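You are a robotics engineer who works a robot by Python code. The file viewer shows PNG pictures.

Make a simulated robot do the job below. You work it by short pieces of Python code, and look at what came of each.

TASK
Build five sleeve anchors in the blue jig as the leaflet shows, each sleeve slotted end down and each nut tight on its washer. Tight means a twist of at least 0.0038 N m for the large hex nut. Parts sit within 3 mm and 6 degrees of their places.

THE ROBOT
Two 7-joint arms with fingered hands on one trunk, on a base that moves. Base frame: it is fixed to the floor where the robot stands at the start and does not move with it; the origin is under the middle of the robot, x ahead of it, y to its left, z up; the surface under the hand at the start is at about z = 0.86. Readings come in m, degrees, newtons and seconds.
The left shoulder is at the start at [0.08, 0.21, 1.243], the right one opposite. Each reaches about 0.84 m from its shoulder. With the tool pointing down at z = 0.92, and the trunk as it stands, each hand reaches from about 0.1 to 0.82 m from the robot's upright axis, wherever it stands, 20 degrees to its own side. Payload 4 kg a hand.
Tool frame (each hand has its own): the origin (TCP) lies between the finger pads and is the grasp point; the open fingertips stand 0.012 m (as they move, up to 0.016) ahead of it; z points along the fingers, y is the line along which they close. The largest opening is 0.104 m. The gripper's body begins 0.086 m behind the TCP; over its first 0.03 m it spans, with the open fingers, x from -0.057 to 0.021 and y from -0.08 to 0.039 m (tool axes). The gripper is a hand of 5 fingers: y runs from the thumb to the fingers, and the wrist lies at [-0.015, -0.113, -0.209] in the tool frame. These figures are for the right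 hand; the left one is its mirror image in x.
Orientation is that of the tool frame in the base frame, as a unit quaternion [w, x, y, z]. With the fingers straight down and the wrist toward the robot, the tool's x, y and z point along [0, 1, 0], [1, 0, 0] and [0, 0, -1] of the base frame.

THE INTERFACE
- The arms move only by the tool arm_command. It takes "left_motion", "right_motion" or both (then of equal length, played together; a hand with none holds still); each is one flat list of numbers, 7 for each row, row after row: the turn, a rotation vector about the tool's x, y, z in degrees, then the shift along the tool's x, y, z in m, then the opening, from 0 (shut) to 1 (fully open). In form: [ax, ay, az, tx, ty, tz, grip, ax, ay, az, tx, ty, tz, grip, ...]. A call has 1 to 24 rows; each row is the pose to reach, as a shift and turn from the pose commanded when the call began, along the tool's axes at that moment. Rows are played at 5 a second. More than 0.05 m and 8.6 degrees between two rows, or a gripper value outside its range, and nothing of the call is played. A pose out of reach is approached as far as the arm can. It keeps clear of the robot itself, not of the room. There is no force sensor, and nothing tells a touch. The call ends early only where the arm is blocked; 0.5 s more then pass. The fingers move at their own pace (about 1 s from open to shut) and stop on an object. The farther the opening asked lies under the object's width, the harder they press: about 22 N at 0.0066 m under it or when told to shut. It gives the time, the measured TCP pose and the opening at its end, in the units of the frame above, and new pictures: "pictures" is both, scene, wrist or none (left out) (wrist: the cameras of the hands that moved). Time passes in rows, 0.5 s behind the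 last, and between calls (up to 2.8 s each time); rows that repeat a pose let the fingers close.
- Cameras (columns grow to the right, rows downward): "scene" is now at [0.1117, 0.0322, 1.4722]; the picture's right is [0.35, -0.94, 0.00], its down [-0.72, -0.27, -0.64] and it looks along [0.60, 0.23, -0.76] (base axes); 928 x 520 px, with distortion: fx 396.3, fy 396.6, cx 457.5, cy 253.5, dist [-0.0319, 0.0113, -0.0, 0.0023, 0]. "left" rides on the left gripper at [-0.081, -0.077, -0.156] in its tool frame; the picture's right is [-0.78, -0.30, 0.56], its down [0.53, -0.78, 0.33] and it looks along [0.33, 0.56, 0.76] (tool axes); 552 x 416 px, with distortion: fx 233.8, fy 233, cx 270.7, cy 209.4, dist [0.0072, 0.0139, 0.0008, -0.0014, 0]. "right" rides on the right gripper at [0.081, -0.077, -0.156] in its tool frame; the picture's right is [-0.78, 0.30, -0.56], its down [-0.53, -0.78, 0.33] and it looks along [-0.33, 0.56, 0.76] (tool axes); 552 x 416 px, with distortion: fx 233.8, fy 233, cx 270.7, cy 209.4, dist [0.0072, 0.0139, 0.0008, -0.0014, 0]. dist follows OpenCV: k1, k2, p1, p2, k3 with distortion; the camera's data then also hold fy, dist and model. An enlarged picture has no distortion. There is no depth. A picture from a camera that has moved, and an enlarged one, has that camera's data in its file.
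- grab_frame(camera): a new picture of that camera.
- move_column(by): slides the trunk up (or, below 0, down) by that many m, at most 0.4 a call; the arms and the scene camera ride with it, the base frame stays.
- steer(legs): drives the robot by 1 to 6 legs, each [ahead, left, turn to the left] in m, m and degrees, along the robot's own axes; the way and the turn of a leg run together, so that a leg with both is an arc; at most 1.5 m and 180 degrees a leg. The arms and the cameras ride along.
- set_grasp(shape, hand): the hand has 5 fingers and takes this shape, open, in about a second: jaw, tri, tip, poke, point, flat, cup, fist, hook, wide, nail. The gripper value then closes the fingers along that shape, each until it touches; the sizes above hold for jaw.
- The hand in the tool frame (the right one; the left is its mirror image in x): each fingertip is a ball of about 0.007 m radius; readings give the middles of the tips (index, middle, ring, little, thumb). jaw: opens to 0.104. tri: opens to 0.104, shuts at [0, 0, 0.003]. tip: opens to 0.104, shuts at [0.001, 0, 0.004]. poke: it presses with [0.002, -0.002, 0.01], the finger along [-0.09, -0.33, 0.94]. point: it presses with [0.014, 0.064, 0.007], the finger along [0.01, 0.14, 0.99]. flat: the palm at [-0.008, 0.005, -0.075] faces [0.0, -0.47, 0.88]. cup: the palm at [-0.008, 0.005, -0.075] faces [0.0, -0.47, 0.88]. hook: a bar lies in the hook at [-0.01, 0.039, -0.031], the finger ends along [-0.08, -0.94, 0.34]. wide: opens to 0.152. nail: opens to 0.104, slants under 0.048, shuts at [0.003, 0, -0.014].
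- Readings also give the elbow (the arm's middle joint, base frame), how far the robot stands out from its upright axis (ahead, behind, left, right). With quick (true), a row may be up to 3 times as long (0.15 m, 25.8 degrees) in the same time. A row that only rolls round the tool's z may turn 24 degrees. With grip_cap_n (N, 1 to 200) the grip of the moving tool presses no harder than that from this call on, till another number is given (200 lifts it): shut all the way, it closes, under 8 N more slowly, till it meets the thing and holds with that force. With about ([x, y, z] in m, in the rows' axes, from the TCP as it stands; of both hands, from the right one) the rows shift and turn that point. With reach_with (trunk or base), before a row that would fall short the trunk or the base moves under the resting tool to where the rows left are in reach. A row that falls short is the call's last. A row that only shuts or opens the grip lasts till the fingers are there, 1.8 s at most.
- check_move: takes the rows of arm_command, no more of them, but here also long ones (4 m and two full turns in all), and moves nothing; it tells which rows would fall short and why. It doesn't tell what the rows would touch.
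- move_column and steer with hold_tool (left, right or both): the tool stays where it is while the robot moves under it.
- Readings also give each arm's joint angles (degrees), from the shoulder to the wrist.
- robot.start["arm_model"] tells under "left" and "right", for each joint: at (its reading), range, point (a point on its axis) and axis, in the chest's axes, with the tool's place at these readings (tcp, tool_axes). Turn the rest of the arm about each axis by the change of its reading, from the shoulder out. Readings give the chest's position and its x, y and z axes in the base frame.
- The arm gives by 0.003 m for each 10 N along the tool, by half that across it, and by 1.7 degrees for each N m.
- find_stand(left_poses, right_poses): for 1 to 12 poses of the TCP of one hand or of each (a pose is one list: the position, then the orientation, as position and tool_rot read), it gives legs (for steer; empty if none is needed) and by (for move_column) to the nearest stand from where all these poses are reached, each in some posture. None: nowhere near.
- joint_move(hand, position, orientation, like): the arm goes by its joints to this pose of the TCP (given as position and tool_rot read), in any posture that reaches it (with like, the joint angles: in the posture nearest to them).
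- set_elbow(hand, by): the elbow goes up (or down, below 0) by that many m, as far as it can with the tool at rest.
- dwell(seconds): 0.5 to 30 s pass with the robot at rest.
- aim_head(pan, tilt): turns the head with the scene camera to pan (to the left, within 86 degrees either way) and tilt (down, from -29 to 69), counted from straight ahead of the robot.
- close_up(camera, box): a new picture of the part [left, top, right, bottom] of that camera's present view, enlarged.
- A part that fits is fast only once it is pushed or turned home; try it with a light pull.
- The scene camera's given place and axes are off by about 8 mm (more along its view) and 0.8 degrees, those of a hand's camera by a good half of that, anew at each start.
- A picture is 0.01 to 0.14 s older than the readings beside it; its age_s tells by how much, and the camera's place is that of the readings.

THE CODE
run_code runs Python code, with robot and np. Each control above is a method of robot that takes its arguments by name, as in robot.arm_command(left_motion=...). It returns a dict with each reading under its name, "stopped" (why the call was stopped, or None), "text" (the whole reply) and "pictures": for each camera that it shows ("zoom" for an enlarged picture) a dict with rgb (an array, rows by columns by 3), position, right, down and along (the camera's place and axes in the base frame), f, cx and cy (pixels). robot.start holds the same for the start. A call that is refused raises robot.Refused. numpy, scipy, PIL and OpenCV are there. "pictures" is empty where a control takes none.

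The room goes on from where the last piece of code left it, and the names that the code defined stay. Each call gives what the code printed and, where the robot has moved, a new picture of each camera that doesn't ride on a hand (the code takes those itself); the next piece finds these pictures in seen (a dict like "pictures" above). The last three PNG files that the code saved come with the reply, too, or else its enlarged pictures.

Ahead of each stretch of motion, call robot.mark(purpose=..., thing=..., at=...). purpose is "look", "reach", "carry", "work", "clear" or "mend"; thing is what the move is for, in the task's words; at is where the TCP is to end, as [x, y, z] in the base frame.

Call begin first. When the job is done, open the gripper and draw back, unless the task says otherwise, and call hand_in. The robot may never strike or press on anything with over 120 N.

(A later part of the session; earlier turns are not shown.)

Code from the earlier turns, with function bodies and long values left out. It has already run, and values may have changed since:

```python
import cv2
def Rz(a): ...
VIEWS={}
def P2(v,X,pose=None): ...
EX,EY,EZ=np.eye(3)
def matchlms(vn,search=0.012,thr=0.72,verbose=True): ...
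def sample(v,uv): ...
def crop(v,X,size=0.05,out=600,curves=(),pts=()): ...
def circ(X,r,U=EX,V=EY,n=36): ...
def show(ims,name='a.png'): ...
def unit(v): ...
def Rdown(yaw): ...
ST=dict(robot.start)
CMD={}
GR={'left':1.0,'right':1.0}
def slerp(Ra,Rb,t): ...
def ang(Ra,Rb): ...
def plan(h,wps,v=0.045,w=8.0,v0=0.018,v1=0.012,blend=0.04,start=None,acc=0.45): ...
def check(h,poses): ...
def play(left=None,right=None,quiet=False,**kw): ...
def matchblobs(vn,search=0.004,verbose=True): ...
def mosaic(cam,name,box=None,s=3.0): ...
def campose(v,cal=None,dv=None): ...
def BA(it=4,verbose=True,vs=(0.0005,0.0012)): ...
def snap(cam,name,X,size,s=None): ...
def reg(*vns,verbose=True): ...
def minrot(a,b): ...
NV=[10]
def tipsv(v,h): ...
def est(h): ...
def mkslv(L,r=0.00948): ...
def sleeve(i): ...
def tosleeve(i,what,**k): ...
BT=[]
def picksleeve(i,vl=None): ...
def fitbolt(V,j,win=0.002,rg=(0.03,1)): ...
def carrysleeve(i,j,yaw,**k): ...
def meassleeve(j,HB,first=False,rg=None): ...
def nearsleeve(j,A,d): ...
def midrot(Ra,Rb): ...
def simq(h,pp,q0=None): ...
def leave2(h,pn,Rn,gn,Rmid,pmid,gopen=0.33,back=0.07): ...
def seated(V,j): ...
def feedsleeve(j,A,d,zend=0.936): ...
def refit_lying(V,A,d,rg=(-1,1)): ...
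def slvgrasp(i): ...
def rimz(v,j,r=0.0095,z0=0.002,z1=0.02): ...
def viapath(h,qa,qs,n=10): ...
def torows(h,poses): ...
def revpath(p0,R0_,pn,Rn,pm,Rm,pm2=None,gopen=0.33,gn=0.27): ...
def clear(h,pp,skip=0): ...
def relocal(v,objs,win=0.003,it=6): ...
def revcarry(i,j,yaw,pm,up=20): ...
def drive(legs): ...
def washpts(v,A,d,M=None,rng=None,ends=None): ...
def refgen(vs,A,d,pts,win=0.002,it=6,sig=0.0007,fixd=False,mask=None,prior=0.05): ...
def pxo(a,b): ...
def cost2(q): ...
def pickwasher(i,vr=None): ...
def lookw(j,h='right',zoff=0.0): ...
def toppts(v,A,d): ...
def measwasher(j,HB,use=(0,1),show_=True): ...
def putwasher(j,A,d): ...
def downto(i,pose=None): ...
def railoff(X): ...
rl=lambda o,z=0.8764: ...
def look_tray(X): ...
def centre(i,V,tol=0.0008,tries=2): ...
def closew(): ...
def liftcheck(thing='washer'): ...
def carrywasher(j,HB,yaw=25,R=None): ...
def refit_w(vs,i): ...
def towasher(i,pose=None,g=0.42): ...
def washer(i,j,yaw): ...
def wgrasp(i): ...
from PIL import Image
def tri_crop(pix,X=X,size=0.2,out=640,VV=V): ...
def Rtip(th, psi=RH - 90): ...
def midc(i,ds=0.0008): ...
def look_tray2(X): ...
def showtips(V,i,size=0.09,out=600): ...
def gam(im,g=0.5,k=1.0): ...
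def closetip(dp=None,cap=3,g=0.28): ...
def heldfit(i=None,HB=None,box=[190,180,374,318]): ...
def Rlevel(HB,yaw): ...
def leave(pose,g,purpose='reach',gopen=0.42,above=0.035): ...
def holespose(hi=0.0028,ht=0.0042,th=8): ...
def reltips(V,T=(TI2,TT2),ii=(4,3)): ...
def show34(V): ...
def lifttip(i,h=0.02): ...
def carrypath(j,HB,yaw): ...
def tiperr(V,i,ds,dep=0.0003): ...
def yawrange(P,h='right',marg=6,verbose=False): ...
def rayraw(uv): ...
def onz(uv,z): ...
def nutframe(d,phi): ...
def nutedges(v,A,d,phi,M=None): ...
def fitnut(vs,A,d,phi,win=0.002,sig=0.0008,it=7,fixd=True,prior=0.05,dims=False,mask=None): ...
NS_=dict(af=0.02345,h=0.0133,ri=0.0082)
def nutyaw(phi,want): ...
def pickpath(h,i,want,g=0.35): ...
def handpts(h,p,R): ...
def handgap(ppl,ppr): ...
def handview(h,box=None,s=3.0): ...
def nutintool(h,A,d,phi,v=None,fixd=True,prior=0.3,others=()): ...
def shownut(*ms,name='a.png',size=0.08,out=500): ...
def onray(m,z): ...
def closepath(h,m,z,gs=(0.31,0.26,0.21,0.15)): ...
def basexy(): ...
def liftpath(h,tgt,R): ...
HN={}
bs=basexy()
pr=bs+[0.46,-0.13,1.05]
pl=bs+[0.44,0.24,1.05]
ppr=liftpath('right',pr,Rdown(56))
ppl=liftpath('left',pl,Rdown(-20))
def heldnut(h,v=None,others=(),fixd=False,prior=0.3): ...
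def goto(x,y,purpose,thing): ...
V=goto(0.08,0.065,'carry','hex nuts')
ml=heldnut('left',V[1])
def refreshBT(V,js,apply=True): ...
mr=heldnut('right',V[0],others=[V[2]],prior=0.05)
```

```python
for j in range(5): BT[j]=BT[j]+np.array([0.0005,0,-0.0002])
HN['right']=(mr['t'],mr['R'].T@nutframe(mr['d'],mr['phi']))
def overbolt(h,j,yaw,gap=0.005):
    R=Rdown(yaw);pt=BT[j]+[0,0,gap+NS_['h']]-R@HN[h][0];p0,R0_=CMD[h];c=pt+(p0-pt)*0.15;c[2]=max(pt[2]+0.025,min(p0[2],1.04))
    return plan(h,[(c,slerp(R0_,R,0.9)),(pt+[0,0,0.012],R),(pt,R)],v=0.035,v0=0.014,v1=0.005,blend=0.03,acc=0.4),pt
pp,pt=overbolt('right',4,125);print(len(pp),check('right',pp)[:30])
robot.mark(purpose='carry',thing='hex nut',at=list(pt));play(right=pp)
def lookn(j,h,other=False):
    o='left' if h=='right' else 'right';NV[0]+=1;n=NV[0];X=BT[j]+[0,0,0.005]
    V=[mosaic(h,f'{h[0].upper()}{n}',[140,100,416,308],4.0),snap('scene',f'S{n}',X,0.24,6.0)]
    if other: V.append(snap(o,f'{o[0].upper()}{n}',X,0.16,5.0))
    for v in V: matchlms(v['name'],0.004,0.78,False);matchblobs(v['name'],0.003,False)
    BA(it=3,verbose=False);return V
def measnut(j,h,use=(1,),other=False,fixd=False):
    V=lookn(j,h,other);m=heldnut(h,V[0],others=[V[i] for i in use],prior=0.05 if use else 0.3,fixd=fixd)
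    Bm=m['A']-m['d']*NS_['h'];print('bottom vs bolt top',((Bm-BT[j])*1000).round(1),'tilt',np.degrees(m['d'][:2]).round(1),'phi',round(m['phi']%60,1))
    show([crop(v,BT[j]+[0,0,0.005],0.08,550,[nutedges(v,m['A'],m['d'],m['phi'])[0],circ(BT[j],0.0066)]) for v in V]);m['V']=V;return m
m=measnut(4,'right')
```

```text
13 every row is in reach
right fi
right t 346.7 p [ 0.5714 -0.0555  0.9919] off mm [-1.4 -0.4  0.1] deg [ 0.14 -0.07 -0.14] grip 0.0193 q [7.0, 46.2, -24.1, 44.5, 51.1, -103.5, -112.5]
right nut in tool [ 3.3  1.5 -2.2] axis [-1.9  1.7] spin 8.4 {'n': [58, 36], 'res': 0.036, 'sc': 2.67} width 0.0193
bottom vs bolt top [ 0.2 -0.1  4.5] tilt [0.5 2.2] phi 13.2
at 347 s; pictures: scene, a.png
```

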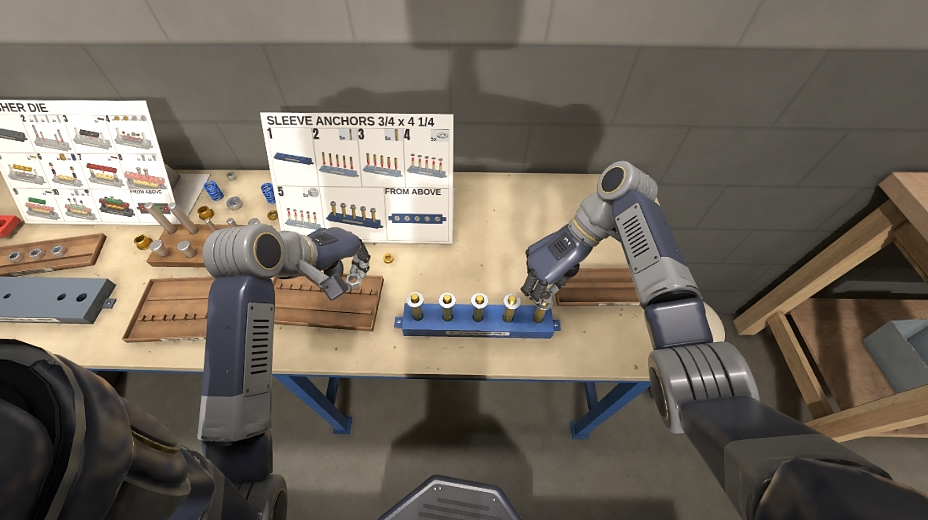

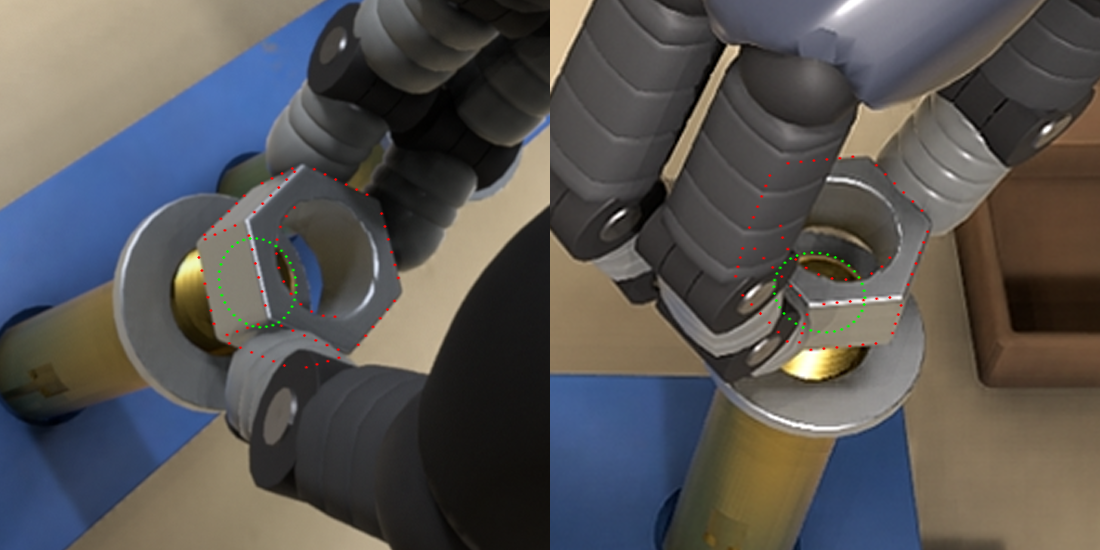

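```python
HN['right']=(m['t'],m['R'].T@nutframe(m['d'],m['phi']))
CMD['right']=(m['p'],CMD['right'][1]);p0,R0_=CMD['right']
robot.mark(purpose='carry',thing='hex nut',at=list(p0-[0,0,0.0075]))
play(right=plan('right',[(p0-[0,0,0.0075],R0_)],v=0.003,v0=0.003,v1=0.002))
m=measnut(4,'right');print('tcp vs cmd',((m['p']-CMD['right'][0])*1000).round(1),ST['right_fingertips'])
```

```text
right t 347.6 p [ 0.573  -0.0551  0.9863] off mm [-0.1 -0.2  2.6] deg [ 0.25 -0.04 -0.25] grip 0.0197 q [6.9, 46.1, -24.1, 43.5, 51.0, -102.8, -113.2]
right nut in tool [ 3.6  1.5 -3. ] axis [-1.1  0.4] spin 8.9 {'n': [70, 45], 'res': 0.031, 'sc': 2.99} width 0.0197
bottom vs bolt top [-0.5 -0.5  0.5] tilt [0.5 0.8] phi 13.6
tcp vs cmd [-0.5 -0.7  2.6] [[0.0091, 0.0176, 0.0033], [-0.0083, 0.0142, 0.0045], [-0.0251, -0.0048, -0.0654], [-0.0369, -0.0048, -0.0708], [0.0017, -0.0167, 0.0025]]
at 348 s; pictures: scene, a.png
```

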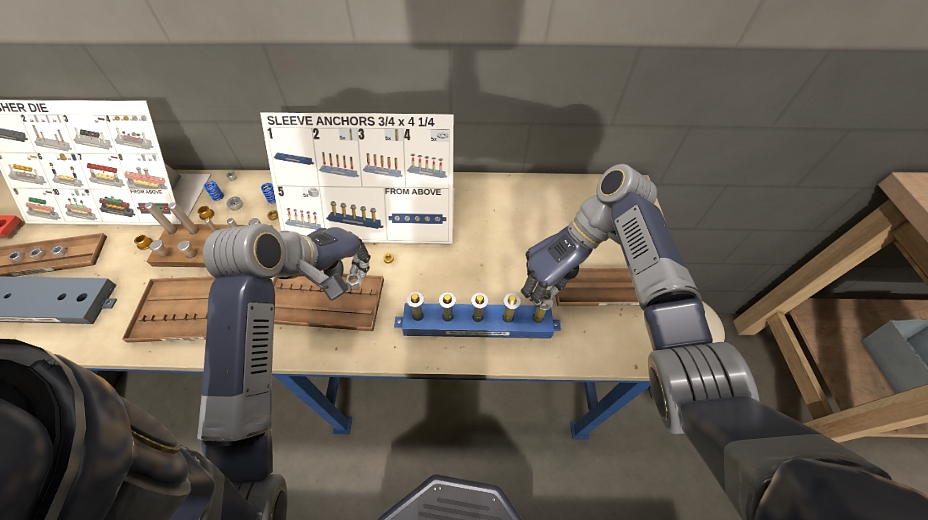

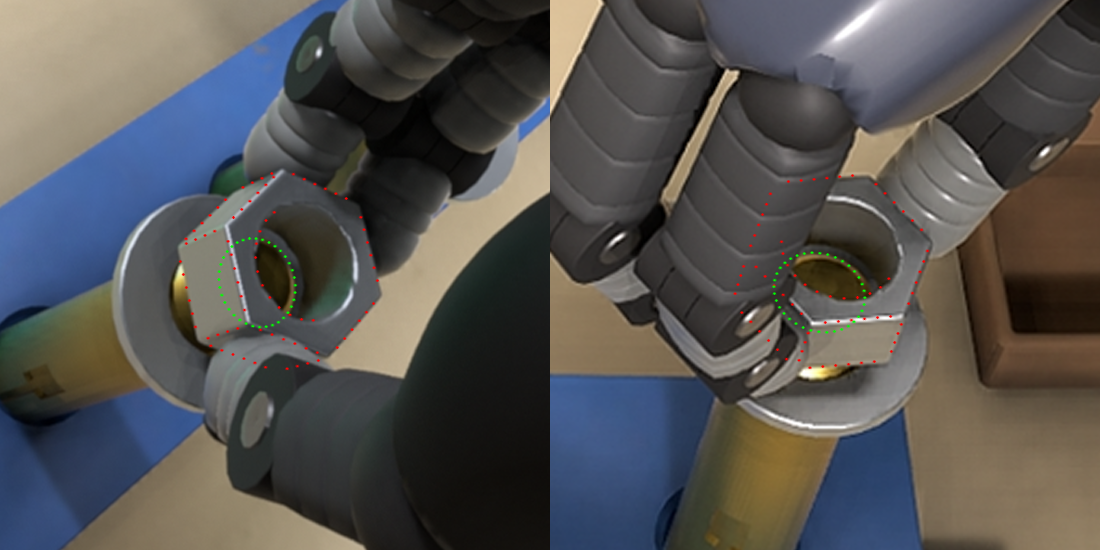

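```python
def turnpath(h,C,ang_,dz,n=12,g=None,start=None,ease=0.22):
    p0,R0_=CMD[h] if start is None else start[:2];g=GR[h] if g is None else g;C=np.array([C[0],C[1],p0[2]])
    t=(np.arange(n)+0.5)/n;w=np.minimum(1,np.minimum(t,1-t)/ease+0.25);s=np.cumsum(w)/w.sum()
    return [(C+Rz(ang_*x)@(p0-C)+[0,0,dz*x],Rz(ang_*x)@R0_,g) for x in s]
robot.mark(purpose='work',thing='hex nut',at=list(BT[4]+[0,0,0.01]))
pp=turnpath('right',BT[4],-180,-0.0008,14)
play(right=pp)
m=measnut(4,'right',use=());print('tcp vs cmd',((m['p']-CMD['right'][0])*1000).round(1),ST['right_fingertips'])
```

```text
right t 350.9 p [ 0.564  -0.058   0.9857] off mm [-1.3 -0.7  2.8] deg [ 0.07 -0.22  0.07] grip 0.0188 q [-17.9, 21.5, -15.9, 78.5, -31.3, -95.8, 82.9]
right nut in tool [ 4.1  1.3 -3.8] axis [-2.4  0.8] spin 9.4 {'n': [64], 'res': 0.04, 'sc': 3.39} width 0.0188
bottom vs bolt top [0.1 1.  0.4] tilt [-1.6 -2.1] phi 14.5
tcp vs cmd [-0.5  0.3  2.6] [[0.0086, 0.0179, 0.0039], [-0.008, 0.0136, 0.0027], [-0.0251, -0.0048, -0.0654], [-0.0369, -0.0048, -0.0708], [0.0005, -0.0163, 0.0031]]
at 351 s; pictures: scene, a.png
```

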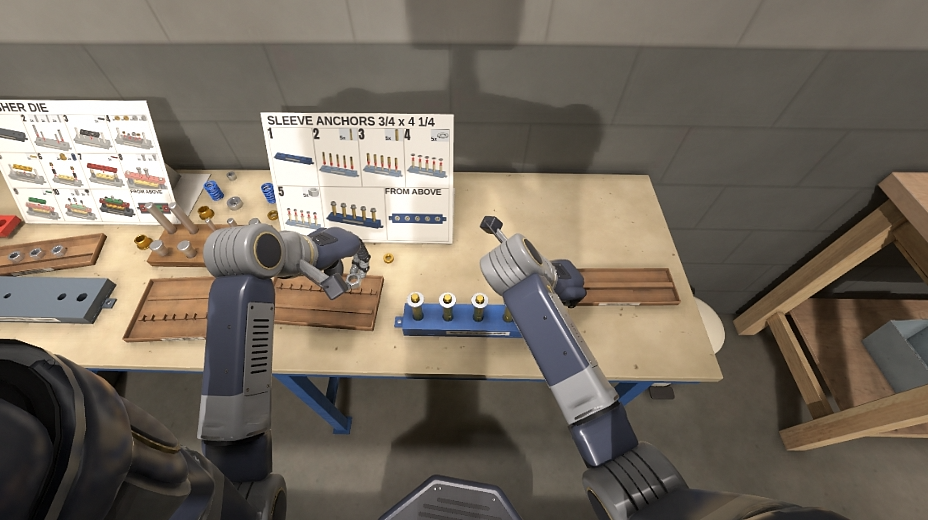

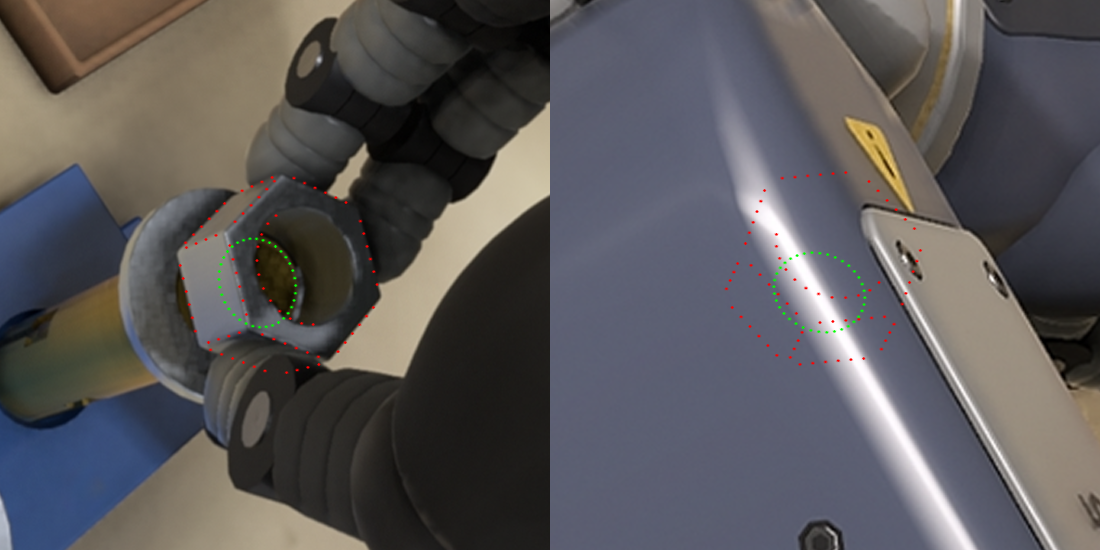

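```python
vA=VIEWS[f'R{NV[0]-1}'];vB=m['V'][0]
vC=snap('right','tmpR',m['A'],0.06,6)
show([gam(crop(vA,BT[4]+[0,0,0.008],0.045,700),0.6,1.3),gam(crop(vB,BT[4]+[0,0,0.008],0.045,700),0.6,1.6)])
Image.fromarray(robot.grab_frame(camera='left')['pictures']['left']['rgb']).save('b.png')
```

```text
at 351 s; pictures: a.png, b.png
```

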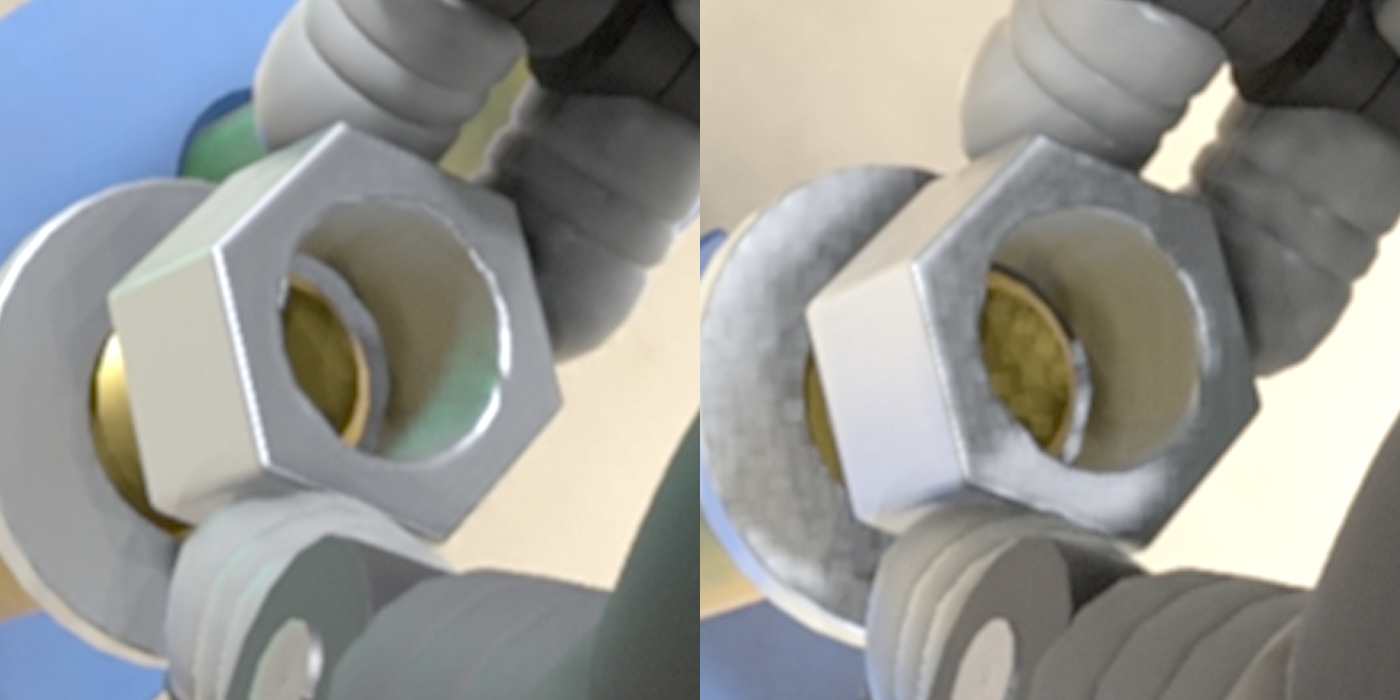

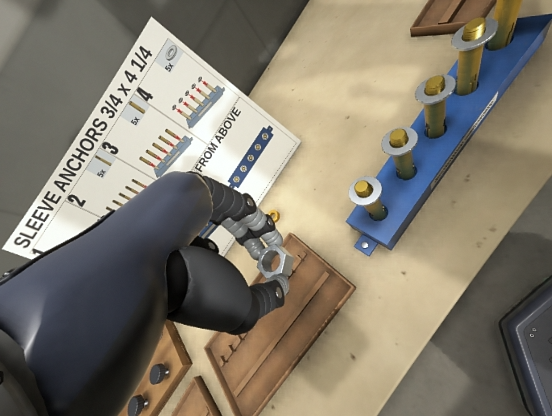

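```python
NC=np.array([0.0,0.0008,-0.0017])
def backpath(h,C,ztop,yaw1,n=10,g=0.36,yaw0=None):
    p0,R0_=CMD[h];y0=np.degrees(np.arctan2(R0_[1,1],R0_[0,1])) if yaw0 is None else yaw0;R1=Rdown(yaw1);C=np.array([C[0],C[1],ztop])
    t=(np.arange(n)+0.5)/n;w=np.minimum(1,np.minimum(t,1-t)/0.22+0.25);s=np.cumsum(w)/w.sum();o0=R0_.T@(C-p0)
    return [(p0,R0_,g)]+[(C-Rdown(y0+(yaw1-y0)*x)@(o0+(NC-o0)*min(1,x*2)),Rdown(y0+(yaw1-y0)*x),g) for x in s]
pp=backpath('right',BT[4],0.9878,134.5,11)
play(right=pp)
def freenut(j,h,ztop,phi,use=(0,1),other=False,V=None):
    V=V or lookn(j,h,other)
    bb=max([fitnut([V[i] for i in use],np.r_[BT[j][:2],ztop+dz],EZ,phi+dp,win=0.002,sig=0.0008,fixd=True,prior=0.05) for dz in(-0.0015,0.0,0.0015) for dp in(-10,0,10)],key=lambda x:x[3]['sc'])
    A,d,ph,inf=fitnut([V[i] for i in use],*bb[:3],win=0.0015,sig=0.0004,fixd=len(use)<2,prior=0.05)
    _,p,R=tipsv(V[0],h)
    print('nut top vs bolt top',((A-BT[j])*1000).round(1),'tilt',np.degrees(d[:2]).round(1),'phi',round(ph%60,1),inf,'in tool',(R.T@(A-p)*1000).round(1),'tcp-cmd',((p-CMD[h][0])*1000).round(1))
    show([crop(v,BT[j]+[0,0,0.003],0.08,550,[nutedges(v,A,d,ph)[0]]) for v in V]);return dict(A=A,d=d,phi=ph,p=p,R=R,V=V)
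f=freenut(4,'right',0.9878,14.5)
```

```text
right t 354.5 p [ 0.5698 -0.0572  0.9868] off mm [ 0.1 -0.5  0.7] deg [0.47 0.07 0.06] grip 0.0368 q [5.4, 49.1, -26.9, 38.9, 51.5, -105.5, -121.3]
nut top vs bolt top [-0.1 -0.4 12.2] tilt [0.7 1.5] phi 15.5 {'n': [73, 38], 'res': 0.029, 'sc': 2.95} in tool [ 0.5  1.1 -1.7] tcp-cmd [ 0.4 -0.2 -0. ]
at 354 s; pictures: scene, a.png
```

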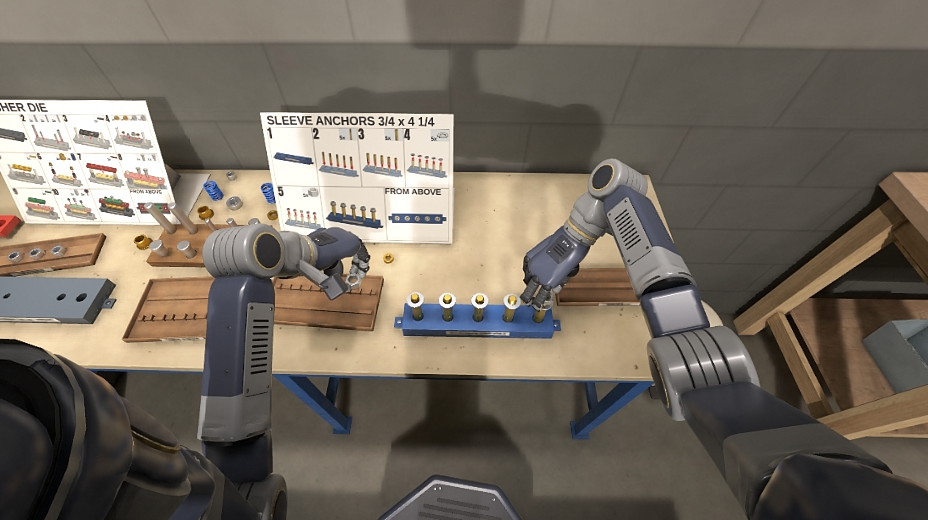

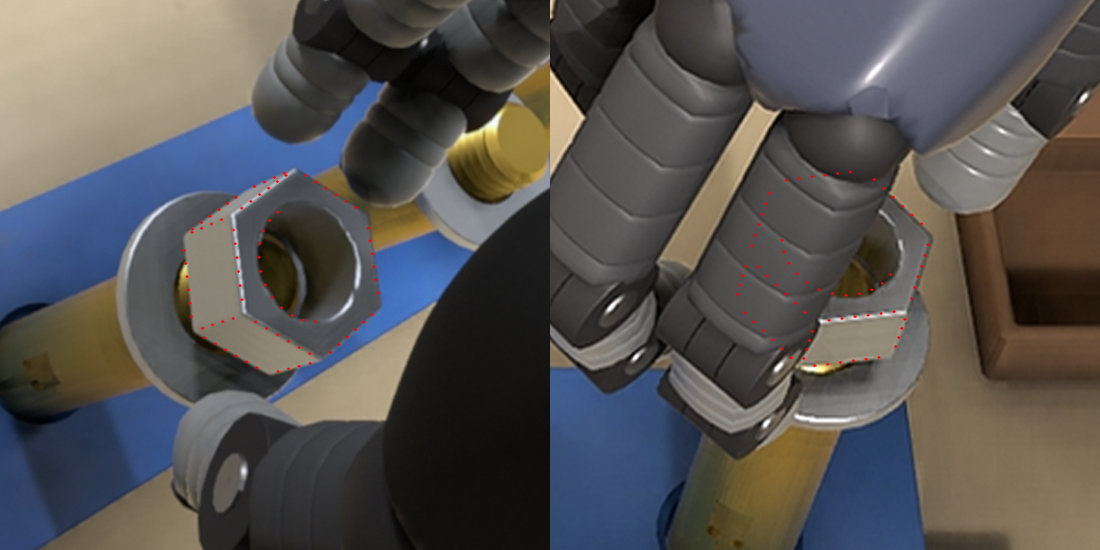

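```python
PH=0.0012
def yawof(R): return np.degrees(np.arctan2(R[1,1],R[0,1]))
def cyclepath(h,j,f,ylo,yhi,ang_=180,press=0.0004,back=True,gc=0.15,go=0.38,nt=12,nb=10):
    C=np.r_[BT[j][:2],f['A'][2]];y0=yawof(CMD[h][1]);yn=nutyaw(f['phi'],y0)
    y=y0 if abs(yn-y0)<4 else yn
    if y>yhi+4: y-=60
    R=Rdown(y);p=C-R@NC
    pre=[] if abs(y-y0)<8 else [(p,Rdown(y0+(y-y0)*s),GR[h]) for s in np.linspace(0,1,int(abs(y-y0)/12)+2)[1:]]
    pp=pre+[(p,R,gc)]+turnpath(h,C,-ang_,-PH*ang_/180-press,int(np.ceil(nt*ang_/180)),gc,(p,R))
    if back:
        keep=CMD[h];CMD[h]=pp[-1][:2];pp+=backpath(h,C,C[2]-PH*ang_/180,y,nb,go,y-ang_);CMD[h]=keep
    return pp
pp=cyclepath('right',4,f,-60,140);print(len(pp),max(ang(a[1],b[1]) for a,b in zip(pp[:-1],pp[1:])))
t0=ST['time_s'];play(right=pp);print('dt',ST['time_s']-t0)
f=freenut(4,'right',f['A'][2]-PH,f['phi'])
```

```text
24 20.41237113402063
right t 360.9 p [ 0.5692 -0.0572  0.9851] off mm [-0.5 -0.5  0.2] deg [ 0.3  -0.13  0.3 ] grip 0.039 q [5.6, 49.0, -27.6, 39.1, 51.8, -105.2, -121.3]
dt 6.399999999999977
nut top vs bolt top [-0.4 -0.4 11.5] tilt [0.3 1.5] phi 20.4 {'n': [74, 35], 'res': 0.027, 'sc': 2.99} in tool [ 0.6  0.8 -2.2] tcp-cmd [ 0.   0.1 -0.1]
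at 361 s; pictures: scene, a.png
```

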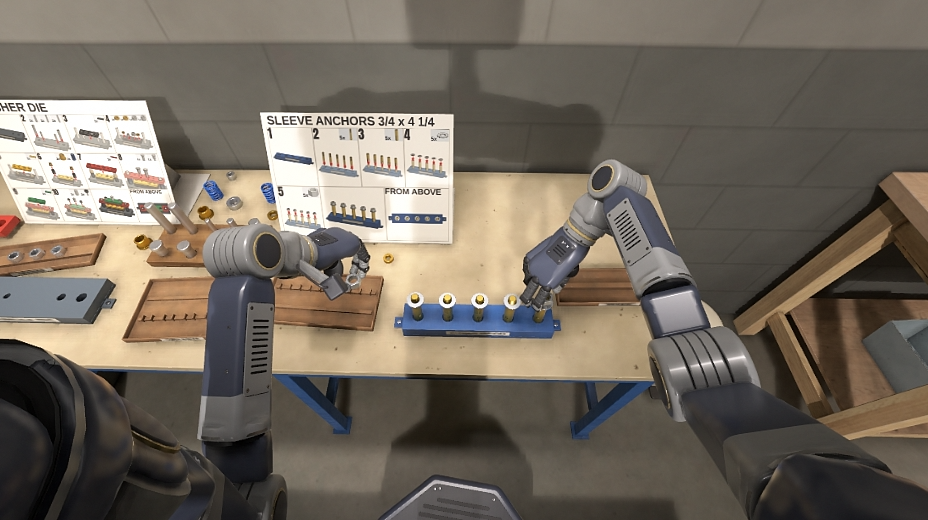

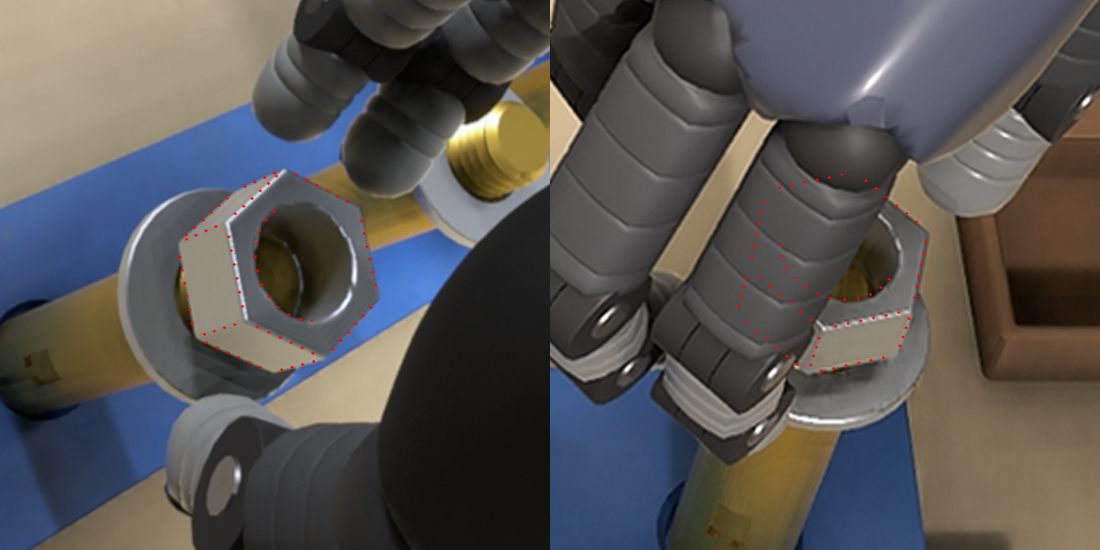

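```python
def cyclepath(h,j,f,ydes,press=0.0004,gc=0.15,go=0.38,nt=12,nb=10,drop=None,back=True):
    C=np.r_[BT[j][:2],f['A'][2]];y=yawof(CMD[h][1]);y=y+360*np.round((ydes-y)/360);yn=nutyaw(f['phi'],y)
    drop=PH if drop is None else drop
    R=Rdown(y);p=C-R@NC;a=180+np.clip(yn-ydes,-8,8)+3
    pp=[(p,R,gc)]+turnpath(h,C,-a,-drop-press,nt,gc,(p,R))
    if back:
        keep=CMD[h];CMD[h]=pp[-1][:2];pp+=backpath(h,C,C[2]-drop,float(np.clip(ydes,yn-a+180-3,yn-a+180+8)),nb,go,y-a);CMD[h]=keep
    return pp
LOG={4:[13.8,12.2,11.5]}
ims=[]
for k in range(4):
    pp=cyclepath('right',4,f,130);play(right=pp,quiet=True);print('yaw',round(yawof(CMD['right'][1]),1),end=' ')
    f=freenut(4,'right',f['A'][2]-PH,f['phi']-5);LOG[4].append(round((f['A'][2]-BT[4][2])*1000,1))
    ims.append([crop(v,BT[4]+[0,0,-0.01],0.1,400,[nutedges(v,f['A'],f['d'],f['phi'])[0]]) for v in f['V']])
    if LOG[4][-1]>LOG[4][-3]-0.8 or np.linalg.norm(f['A'][:2]-BT[4][:2])>0.003: break
print(LOG);show([[r[0] for r in ims],[r[1] for r in ims]])
```

```text
yaw 130.0 nut top vs bolt top [ 0.  -0.5  9.9] tilt [0.4 1.5] phi 19.2 {'n': [70, 37], 'res': 0.026, 'sc': 2.95} in tool [ 0.2  0.4 -0.9] tcp-cmd [-0.2 -0.   0.4]
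yaw 130.0 nut top vs bolt top [-0.2 -0.6  9. ] tilt [0.6 1.4] phi 17.1 {'n': [72, 38], 'res': 0.025, 'sc': 3.06} in tool [-0.8  1.1 -1.3] tcp-cmd [-0.6 -1.3  0.7]
yaw 130.0 nut top vs bolt top [-0.1 -0.5  7.6] tilt [0.8 1.2] phi 13.5 {'n': [71, 38], 'res': 0.029, 'sc': 3.0} in tool [-0.3 -0.2 -1.3] tcp-cmd [-1.   0.1  0.3]
yaw 130.0 nut top vs bolt top [-0.5 -0.7  6.6] tilt [0.5 0.9] phi 9.7 {'n': [74, 41], 'res': 0.022, 'sc': 3.12} in tool [ 1.1  0.2 -1.5] tcp-cmd [-0.   0.5  0.3]
{4: [13.8, 12.2, 11.5, np.float64(9.9), np.float64(9.0), np.float64(7.6), np.float64(6.6)]}
at 389 s; pictures: scene, a.png
```

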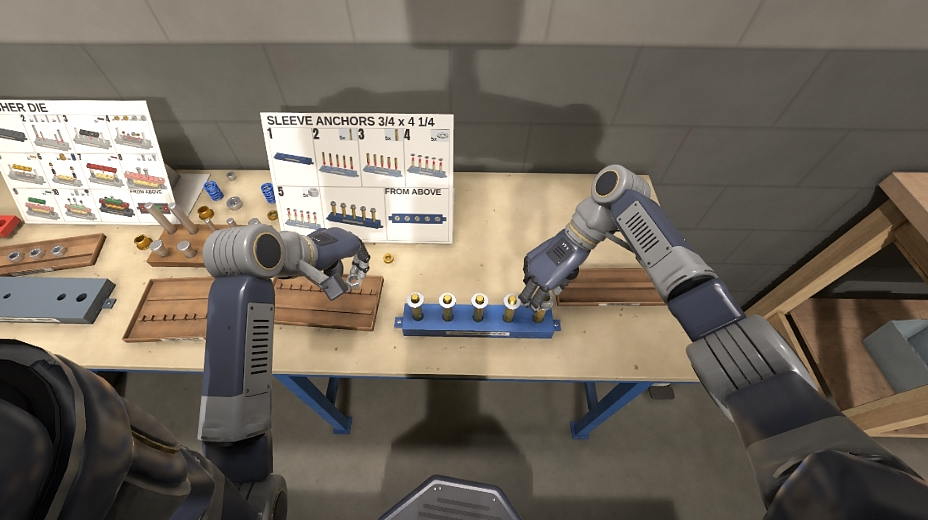

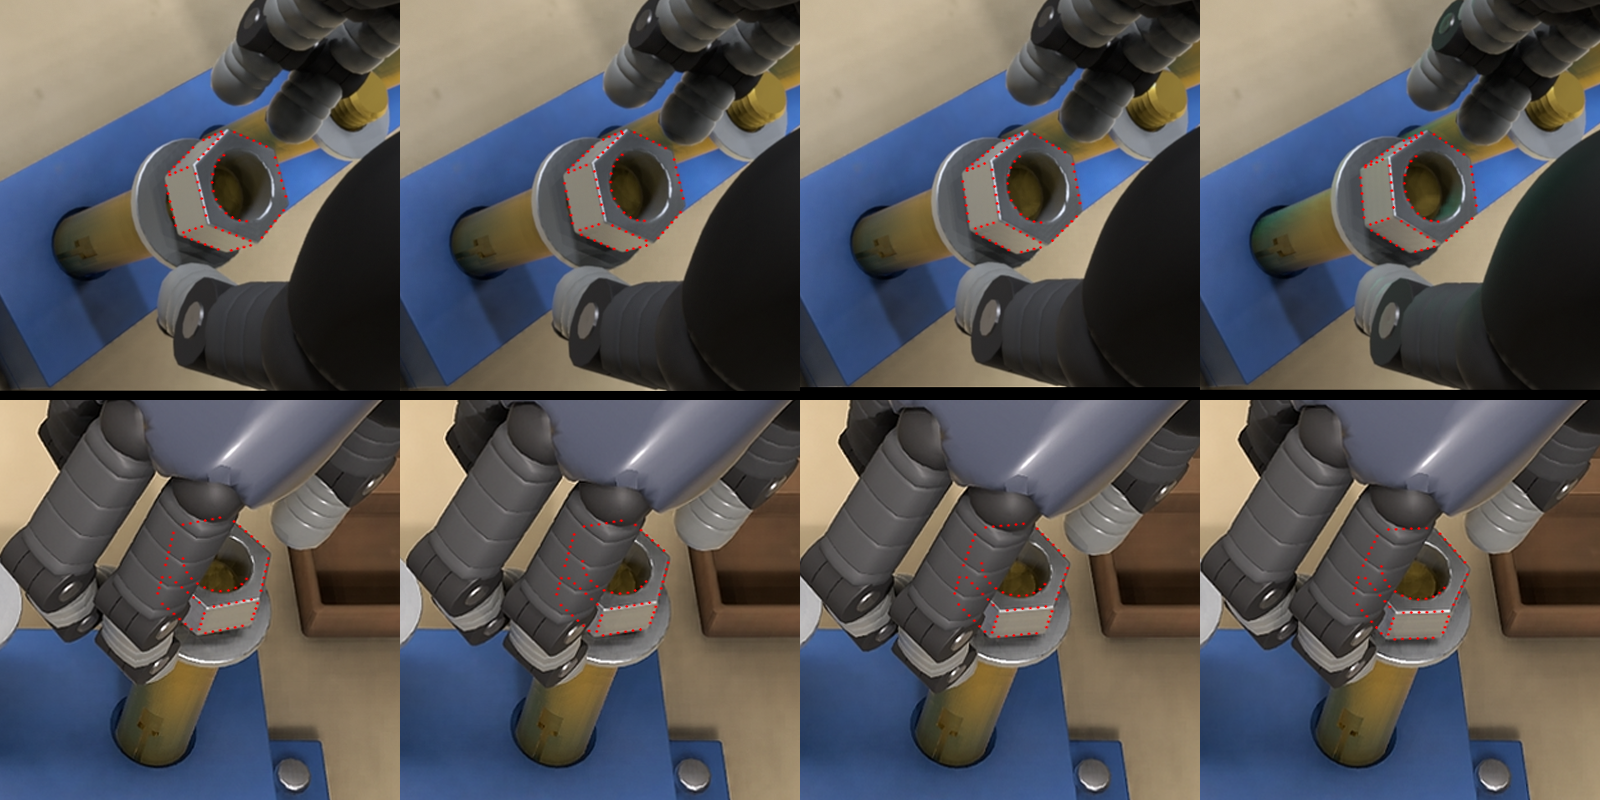

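```python
PH=0.00117
def strokes(h,j,f,n,ydes,**kw):
    ims=[]
    for k in range(n):
        pp=cyclepath(h,j,f,ydes,**kw);play(**{h:pp},quiet=True);print('yaw',round(yawof(CMD[h][1]),1),ST[h+'_joint angles'],end=' ')
        f=freenut(j,h,f['A'][2]-kw.get('drop',PH),f['phi']-2);LOG[j].append(float(round((f['A'][2]-BT[j][2])*1000,1)))
        ims.append([crop(v,BT[j]+[0,0,-0.02],0.12,480,[nutedges(v,f['A'],f['d'],f['phi'])[0]]) for v in f['V']])
        if (len(LOG[j])>2 and LOG[j][-1]>LOG[j][-3]-0.8) or np.linalg.norm(f['A'][:2]-BT[j][:2])>0.003: break
    print(LOG[j]);show([[r[0] for r in ims],[r[1] for r in ims]]);return f
f=strokes('right',4,f,3,130)
```

```text
yaw 130.0 [14.7, 52.8, -54.3, 40.6, 74.9, -96.3, -114.3] nut top vs bolt top [-0.6 -0.6  5.3] tilt [-0.8  0.9] phi 5.1 {'n': [63, 36], 'res': 0.015, 'sc': 2.89} in tool [ 0.1  0.7 -1.6] tcp-cmd [-0.6 -0.4 -0. ]
yaw 130.0 [14.5, 53.2, -55.3, 39.7, 76.0, -95.8, -114.6] nut top vs bolt top [-0.1 -0.5  4.2] tilt [0.5 0.2] phi 4.9 {'n': [62, 37], 'res': 0.024, 'sc': 2.68} in tool [-0.   0.7 -2. ] tcp-cmd [-0.3 -0.4 -0.3]
yaw 130.0 [15.0, 53.5, -57.3, 39.9, 77.5, -94.8, -114.4] nut top vs bolt top [-0.5 -0.7  3. ] tilt [-0.5  0.5] phi 0.5 {'n': [61, 41], 'res': 0.031, 'sc': 2.66} in tool [ 1.2  0.1 -2.5] tcp-cmd [-0.1  0.6 -0.8]
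[13.8, 12.2, 11.5, np.float64(9.9), np.float64(9.0), np.float64(7.6), np.float64(6.6), 5.3, 4.2, 3.0]
at 408 s; pictures: scene, a.png
```

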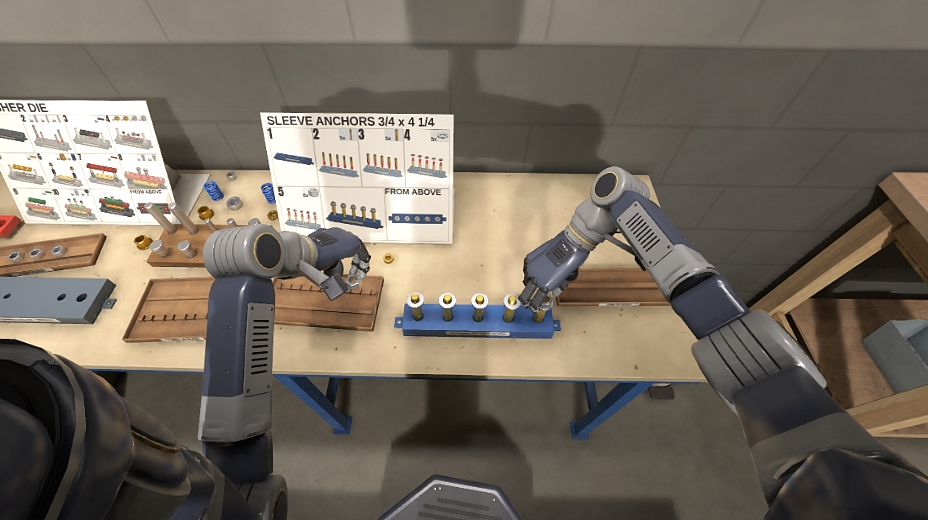

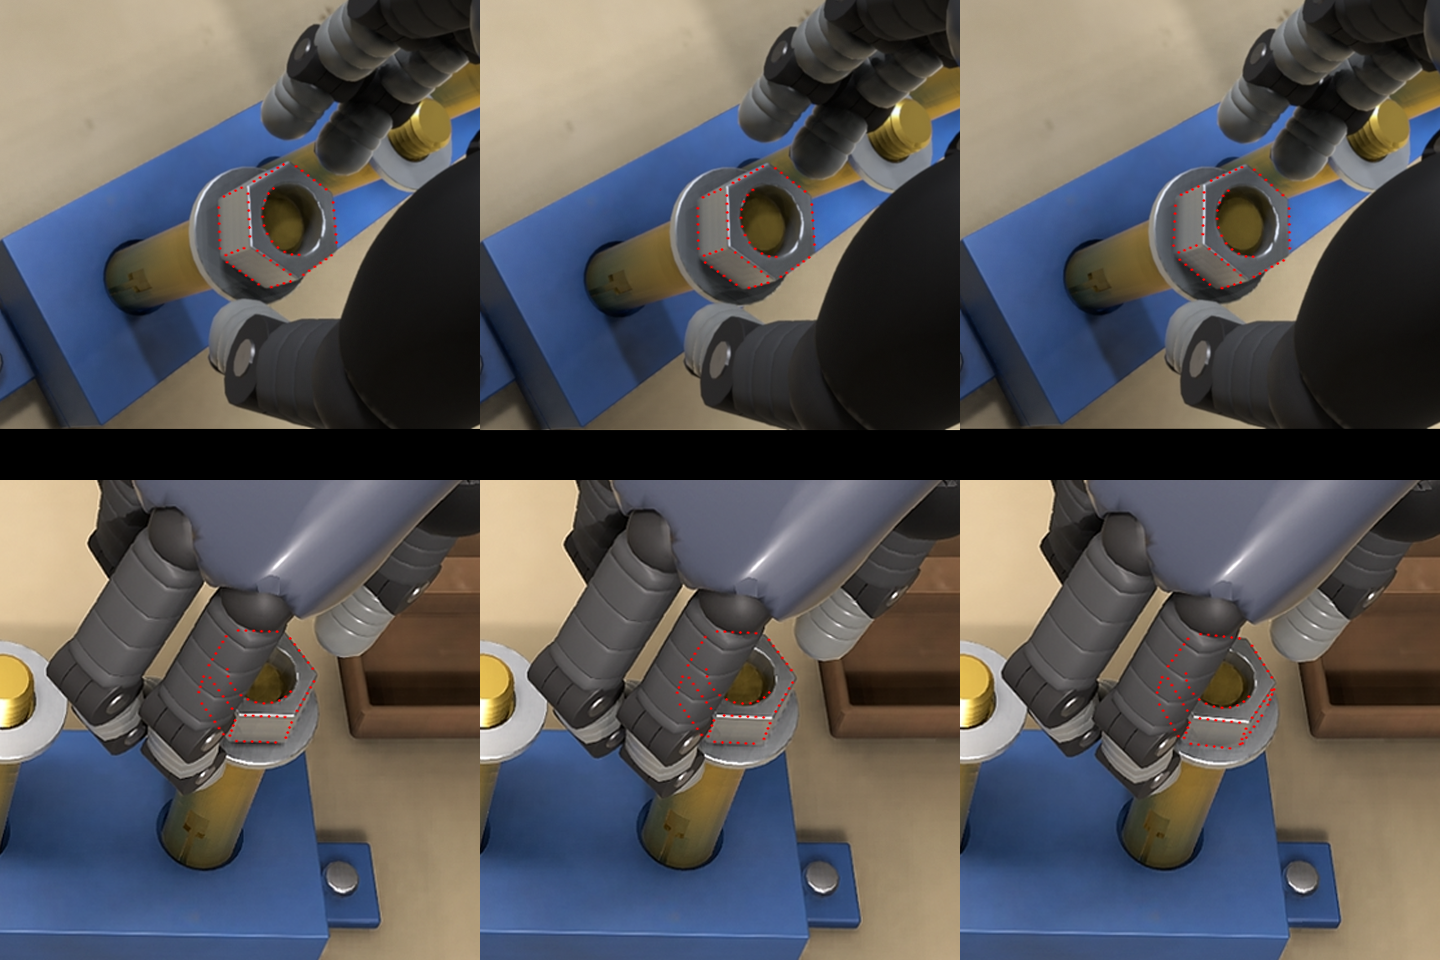

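```python
C=np.r_[BT[4][:2],BT[4][2]+0.003];R=CMD['right'][1];p=C-R@NC
pp=[(p,R,0.15)]+turnpath('right',C,-100,-0.0008,8,0.15,(p,R))
play(right=pp)
def gripped(j,h,ztop,phis,use=(0,1)):
    V=lookn(j,h)
    bb=max([fitnut([V[i] for i in use],np.r_[BT[j][:2],ztop],EZ,ph,win=0.002,sig=0.0008,fixd=True,prior=0.1) for ph in phis],key=lambda x:x[3]['sc'])
    A,d,ph,inf=bb;_,p,R=tipsv(V[0],h)
    print('nut top vs bolt top',((A-BT[j])*1000).round(1),'phi',round(ph%60,1),'hand yaw',round(yawof(R),1),'spin',round((ph-yawof(R)+30)%60-30,1),inf,'width',ST[h+'_grip_width'])
    show([crop(v,BT[j]+[0,0,-0.02],0.12,600,[nutedges(v,A,d,ph)[0]]) for v in V]);return dict(A=A,d=d,phi=ph,p=p,R=R,V=V)
g_=gripped(4,'right',C[2]-0.0005,range(0,60,10))
```

```text
right t 411.6 p [ 0.5675 -0.058   0.9774] off mm [-0.9 -1.5  1.3] deg [ 0.26 -0.02 -0.07] grip 0.0213 q [38.7, 16.1, -55.1, 89.7, 22.6, -62.8, -14.9]
nut top vs bolt top [-1.2 -0.1  3.5] phi 23.7 hand yaw 30.0 spin -6.2 {'n': [59, 24], 'res': 0.022, 'sc': 2.65} width 0.0213
at 412 s; pictures: scene, a.png
```

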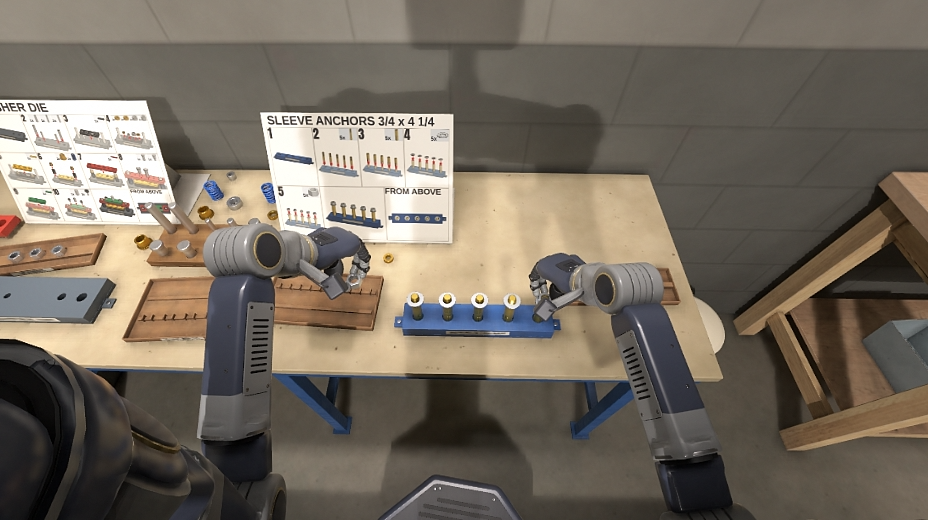

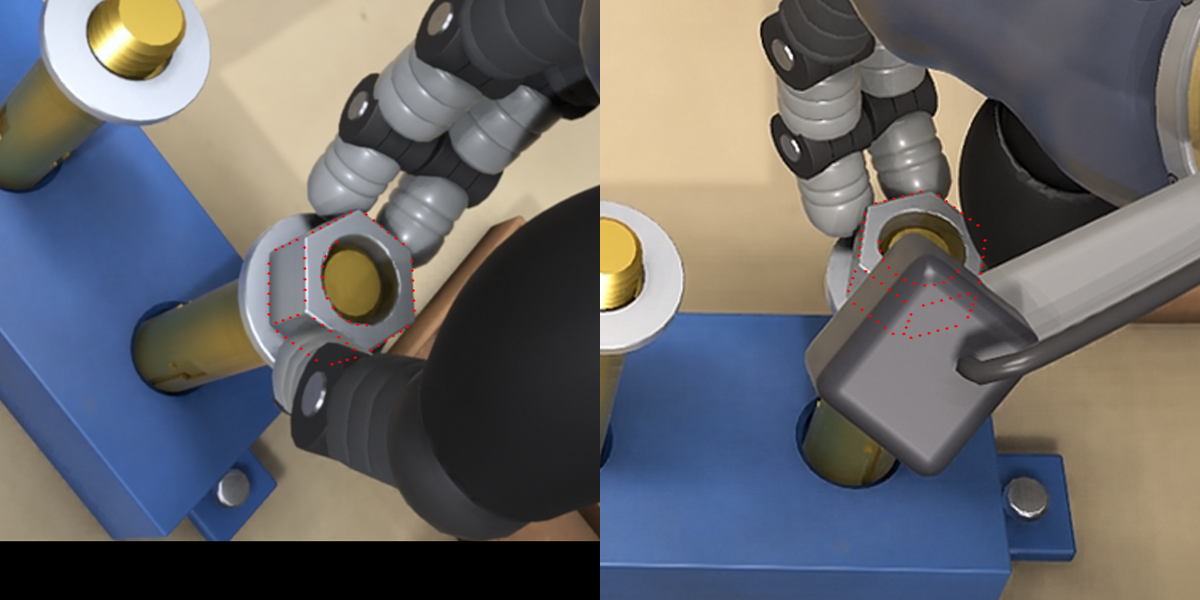

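```python
def unwrap(v,j,z0=0.8945,z1=0.935,r=0.0095,ax=None):
    t=campose(v)[1];th=np.radians(np.arange(0,360,1.0));zs=np.arange(z1,z0,-0.00025);c=BT[j][:2] if ax is None else ax
    X=np.stack([np.broadcast_to(c[0]+r*np.cos(th),(len(zs),360)),np.broadcast_to(c[1]+r*np.sin(th),(len(zs),360)),np.broadcast_to(zs[:,None],(len(zs),360))],-1)
    im=sample(v,P2(v,X));w=unit((t-np.r_[c,0.91])*[1,1,0]);m=(np.cos(th)*w[0]+np.sin(th)*w[1])>0.1
    im=np.clip(im*m[None,:,None],0,255).astype(np.uint8);im=cv2.resize(gam(im,0.7,1.4),None,fx=2.5,fy=1.5,interpolation=cv2.INTER_CUBIC)
    for a in range(0,360,30): cv2.putText(im,str(a),(int(a*2.5),12),0,0.4,(255,255,255),1);cv2.line(im,(int(a*2.5),0),(int(a*2.5),20),(255,255,255))
    return im
show([[unwrap(f['V'][0],4),unwrap(f['V'][1],4)],[unwrap(g_['V'][0],4),unwrap(g_['V'][1],4)]])
def outerpts(v,A,d):
    X,N,K=washpts(v,A,d);return X[K<2],N[K<2],K[K<2]
for ff in (f,g_):
    A,d,inf=refgen(ff['V'],ff['A']-[0,0,0.0135],EZ,outerpts,win=0.0015,sig=0.0006,fixd=True);print('washer top',((A-BT[4])*1000).round(1),inf,'nut top',((ff['A']-BT[4])*1000).round(1),'tcp z',round((ff['p'][2]-BT[4][2])*1000,1))
show([crop(v,A,0.06,500,[outerpts(v,A,d)[0]]) for v in g_['V']+f['V']],'b.png')
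```

```text
washer top [-0.9 -0.4 -9.6] {'n': [42, 25], 'res': 0.055, 'sc': 2.39} nut top [-0.5 -0.7  3. ] tcp z 0.5
washer top [ -1.1  -0.5 -10.8] {'n': [34, 22], 'res': 0.029, 'sc': 1.97} nut top [-1.2 -0.1  3.5] tcp z 0.9
at 412 s; pictures: a.png, b.png
```

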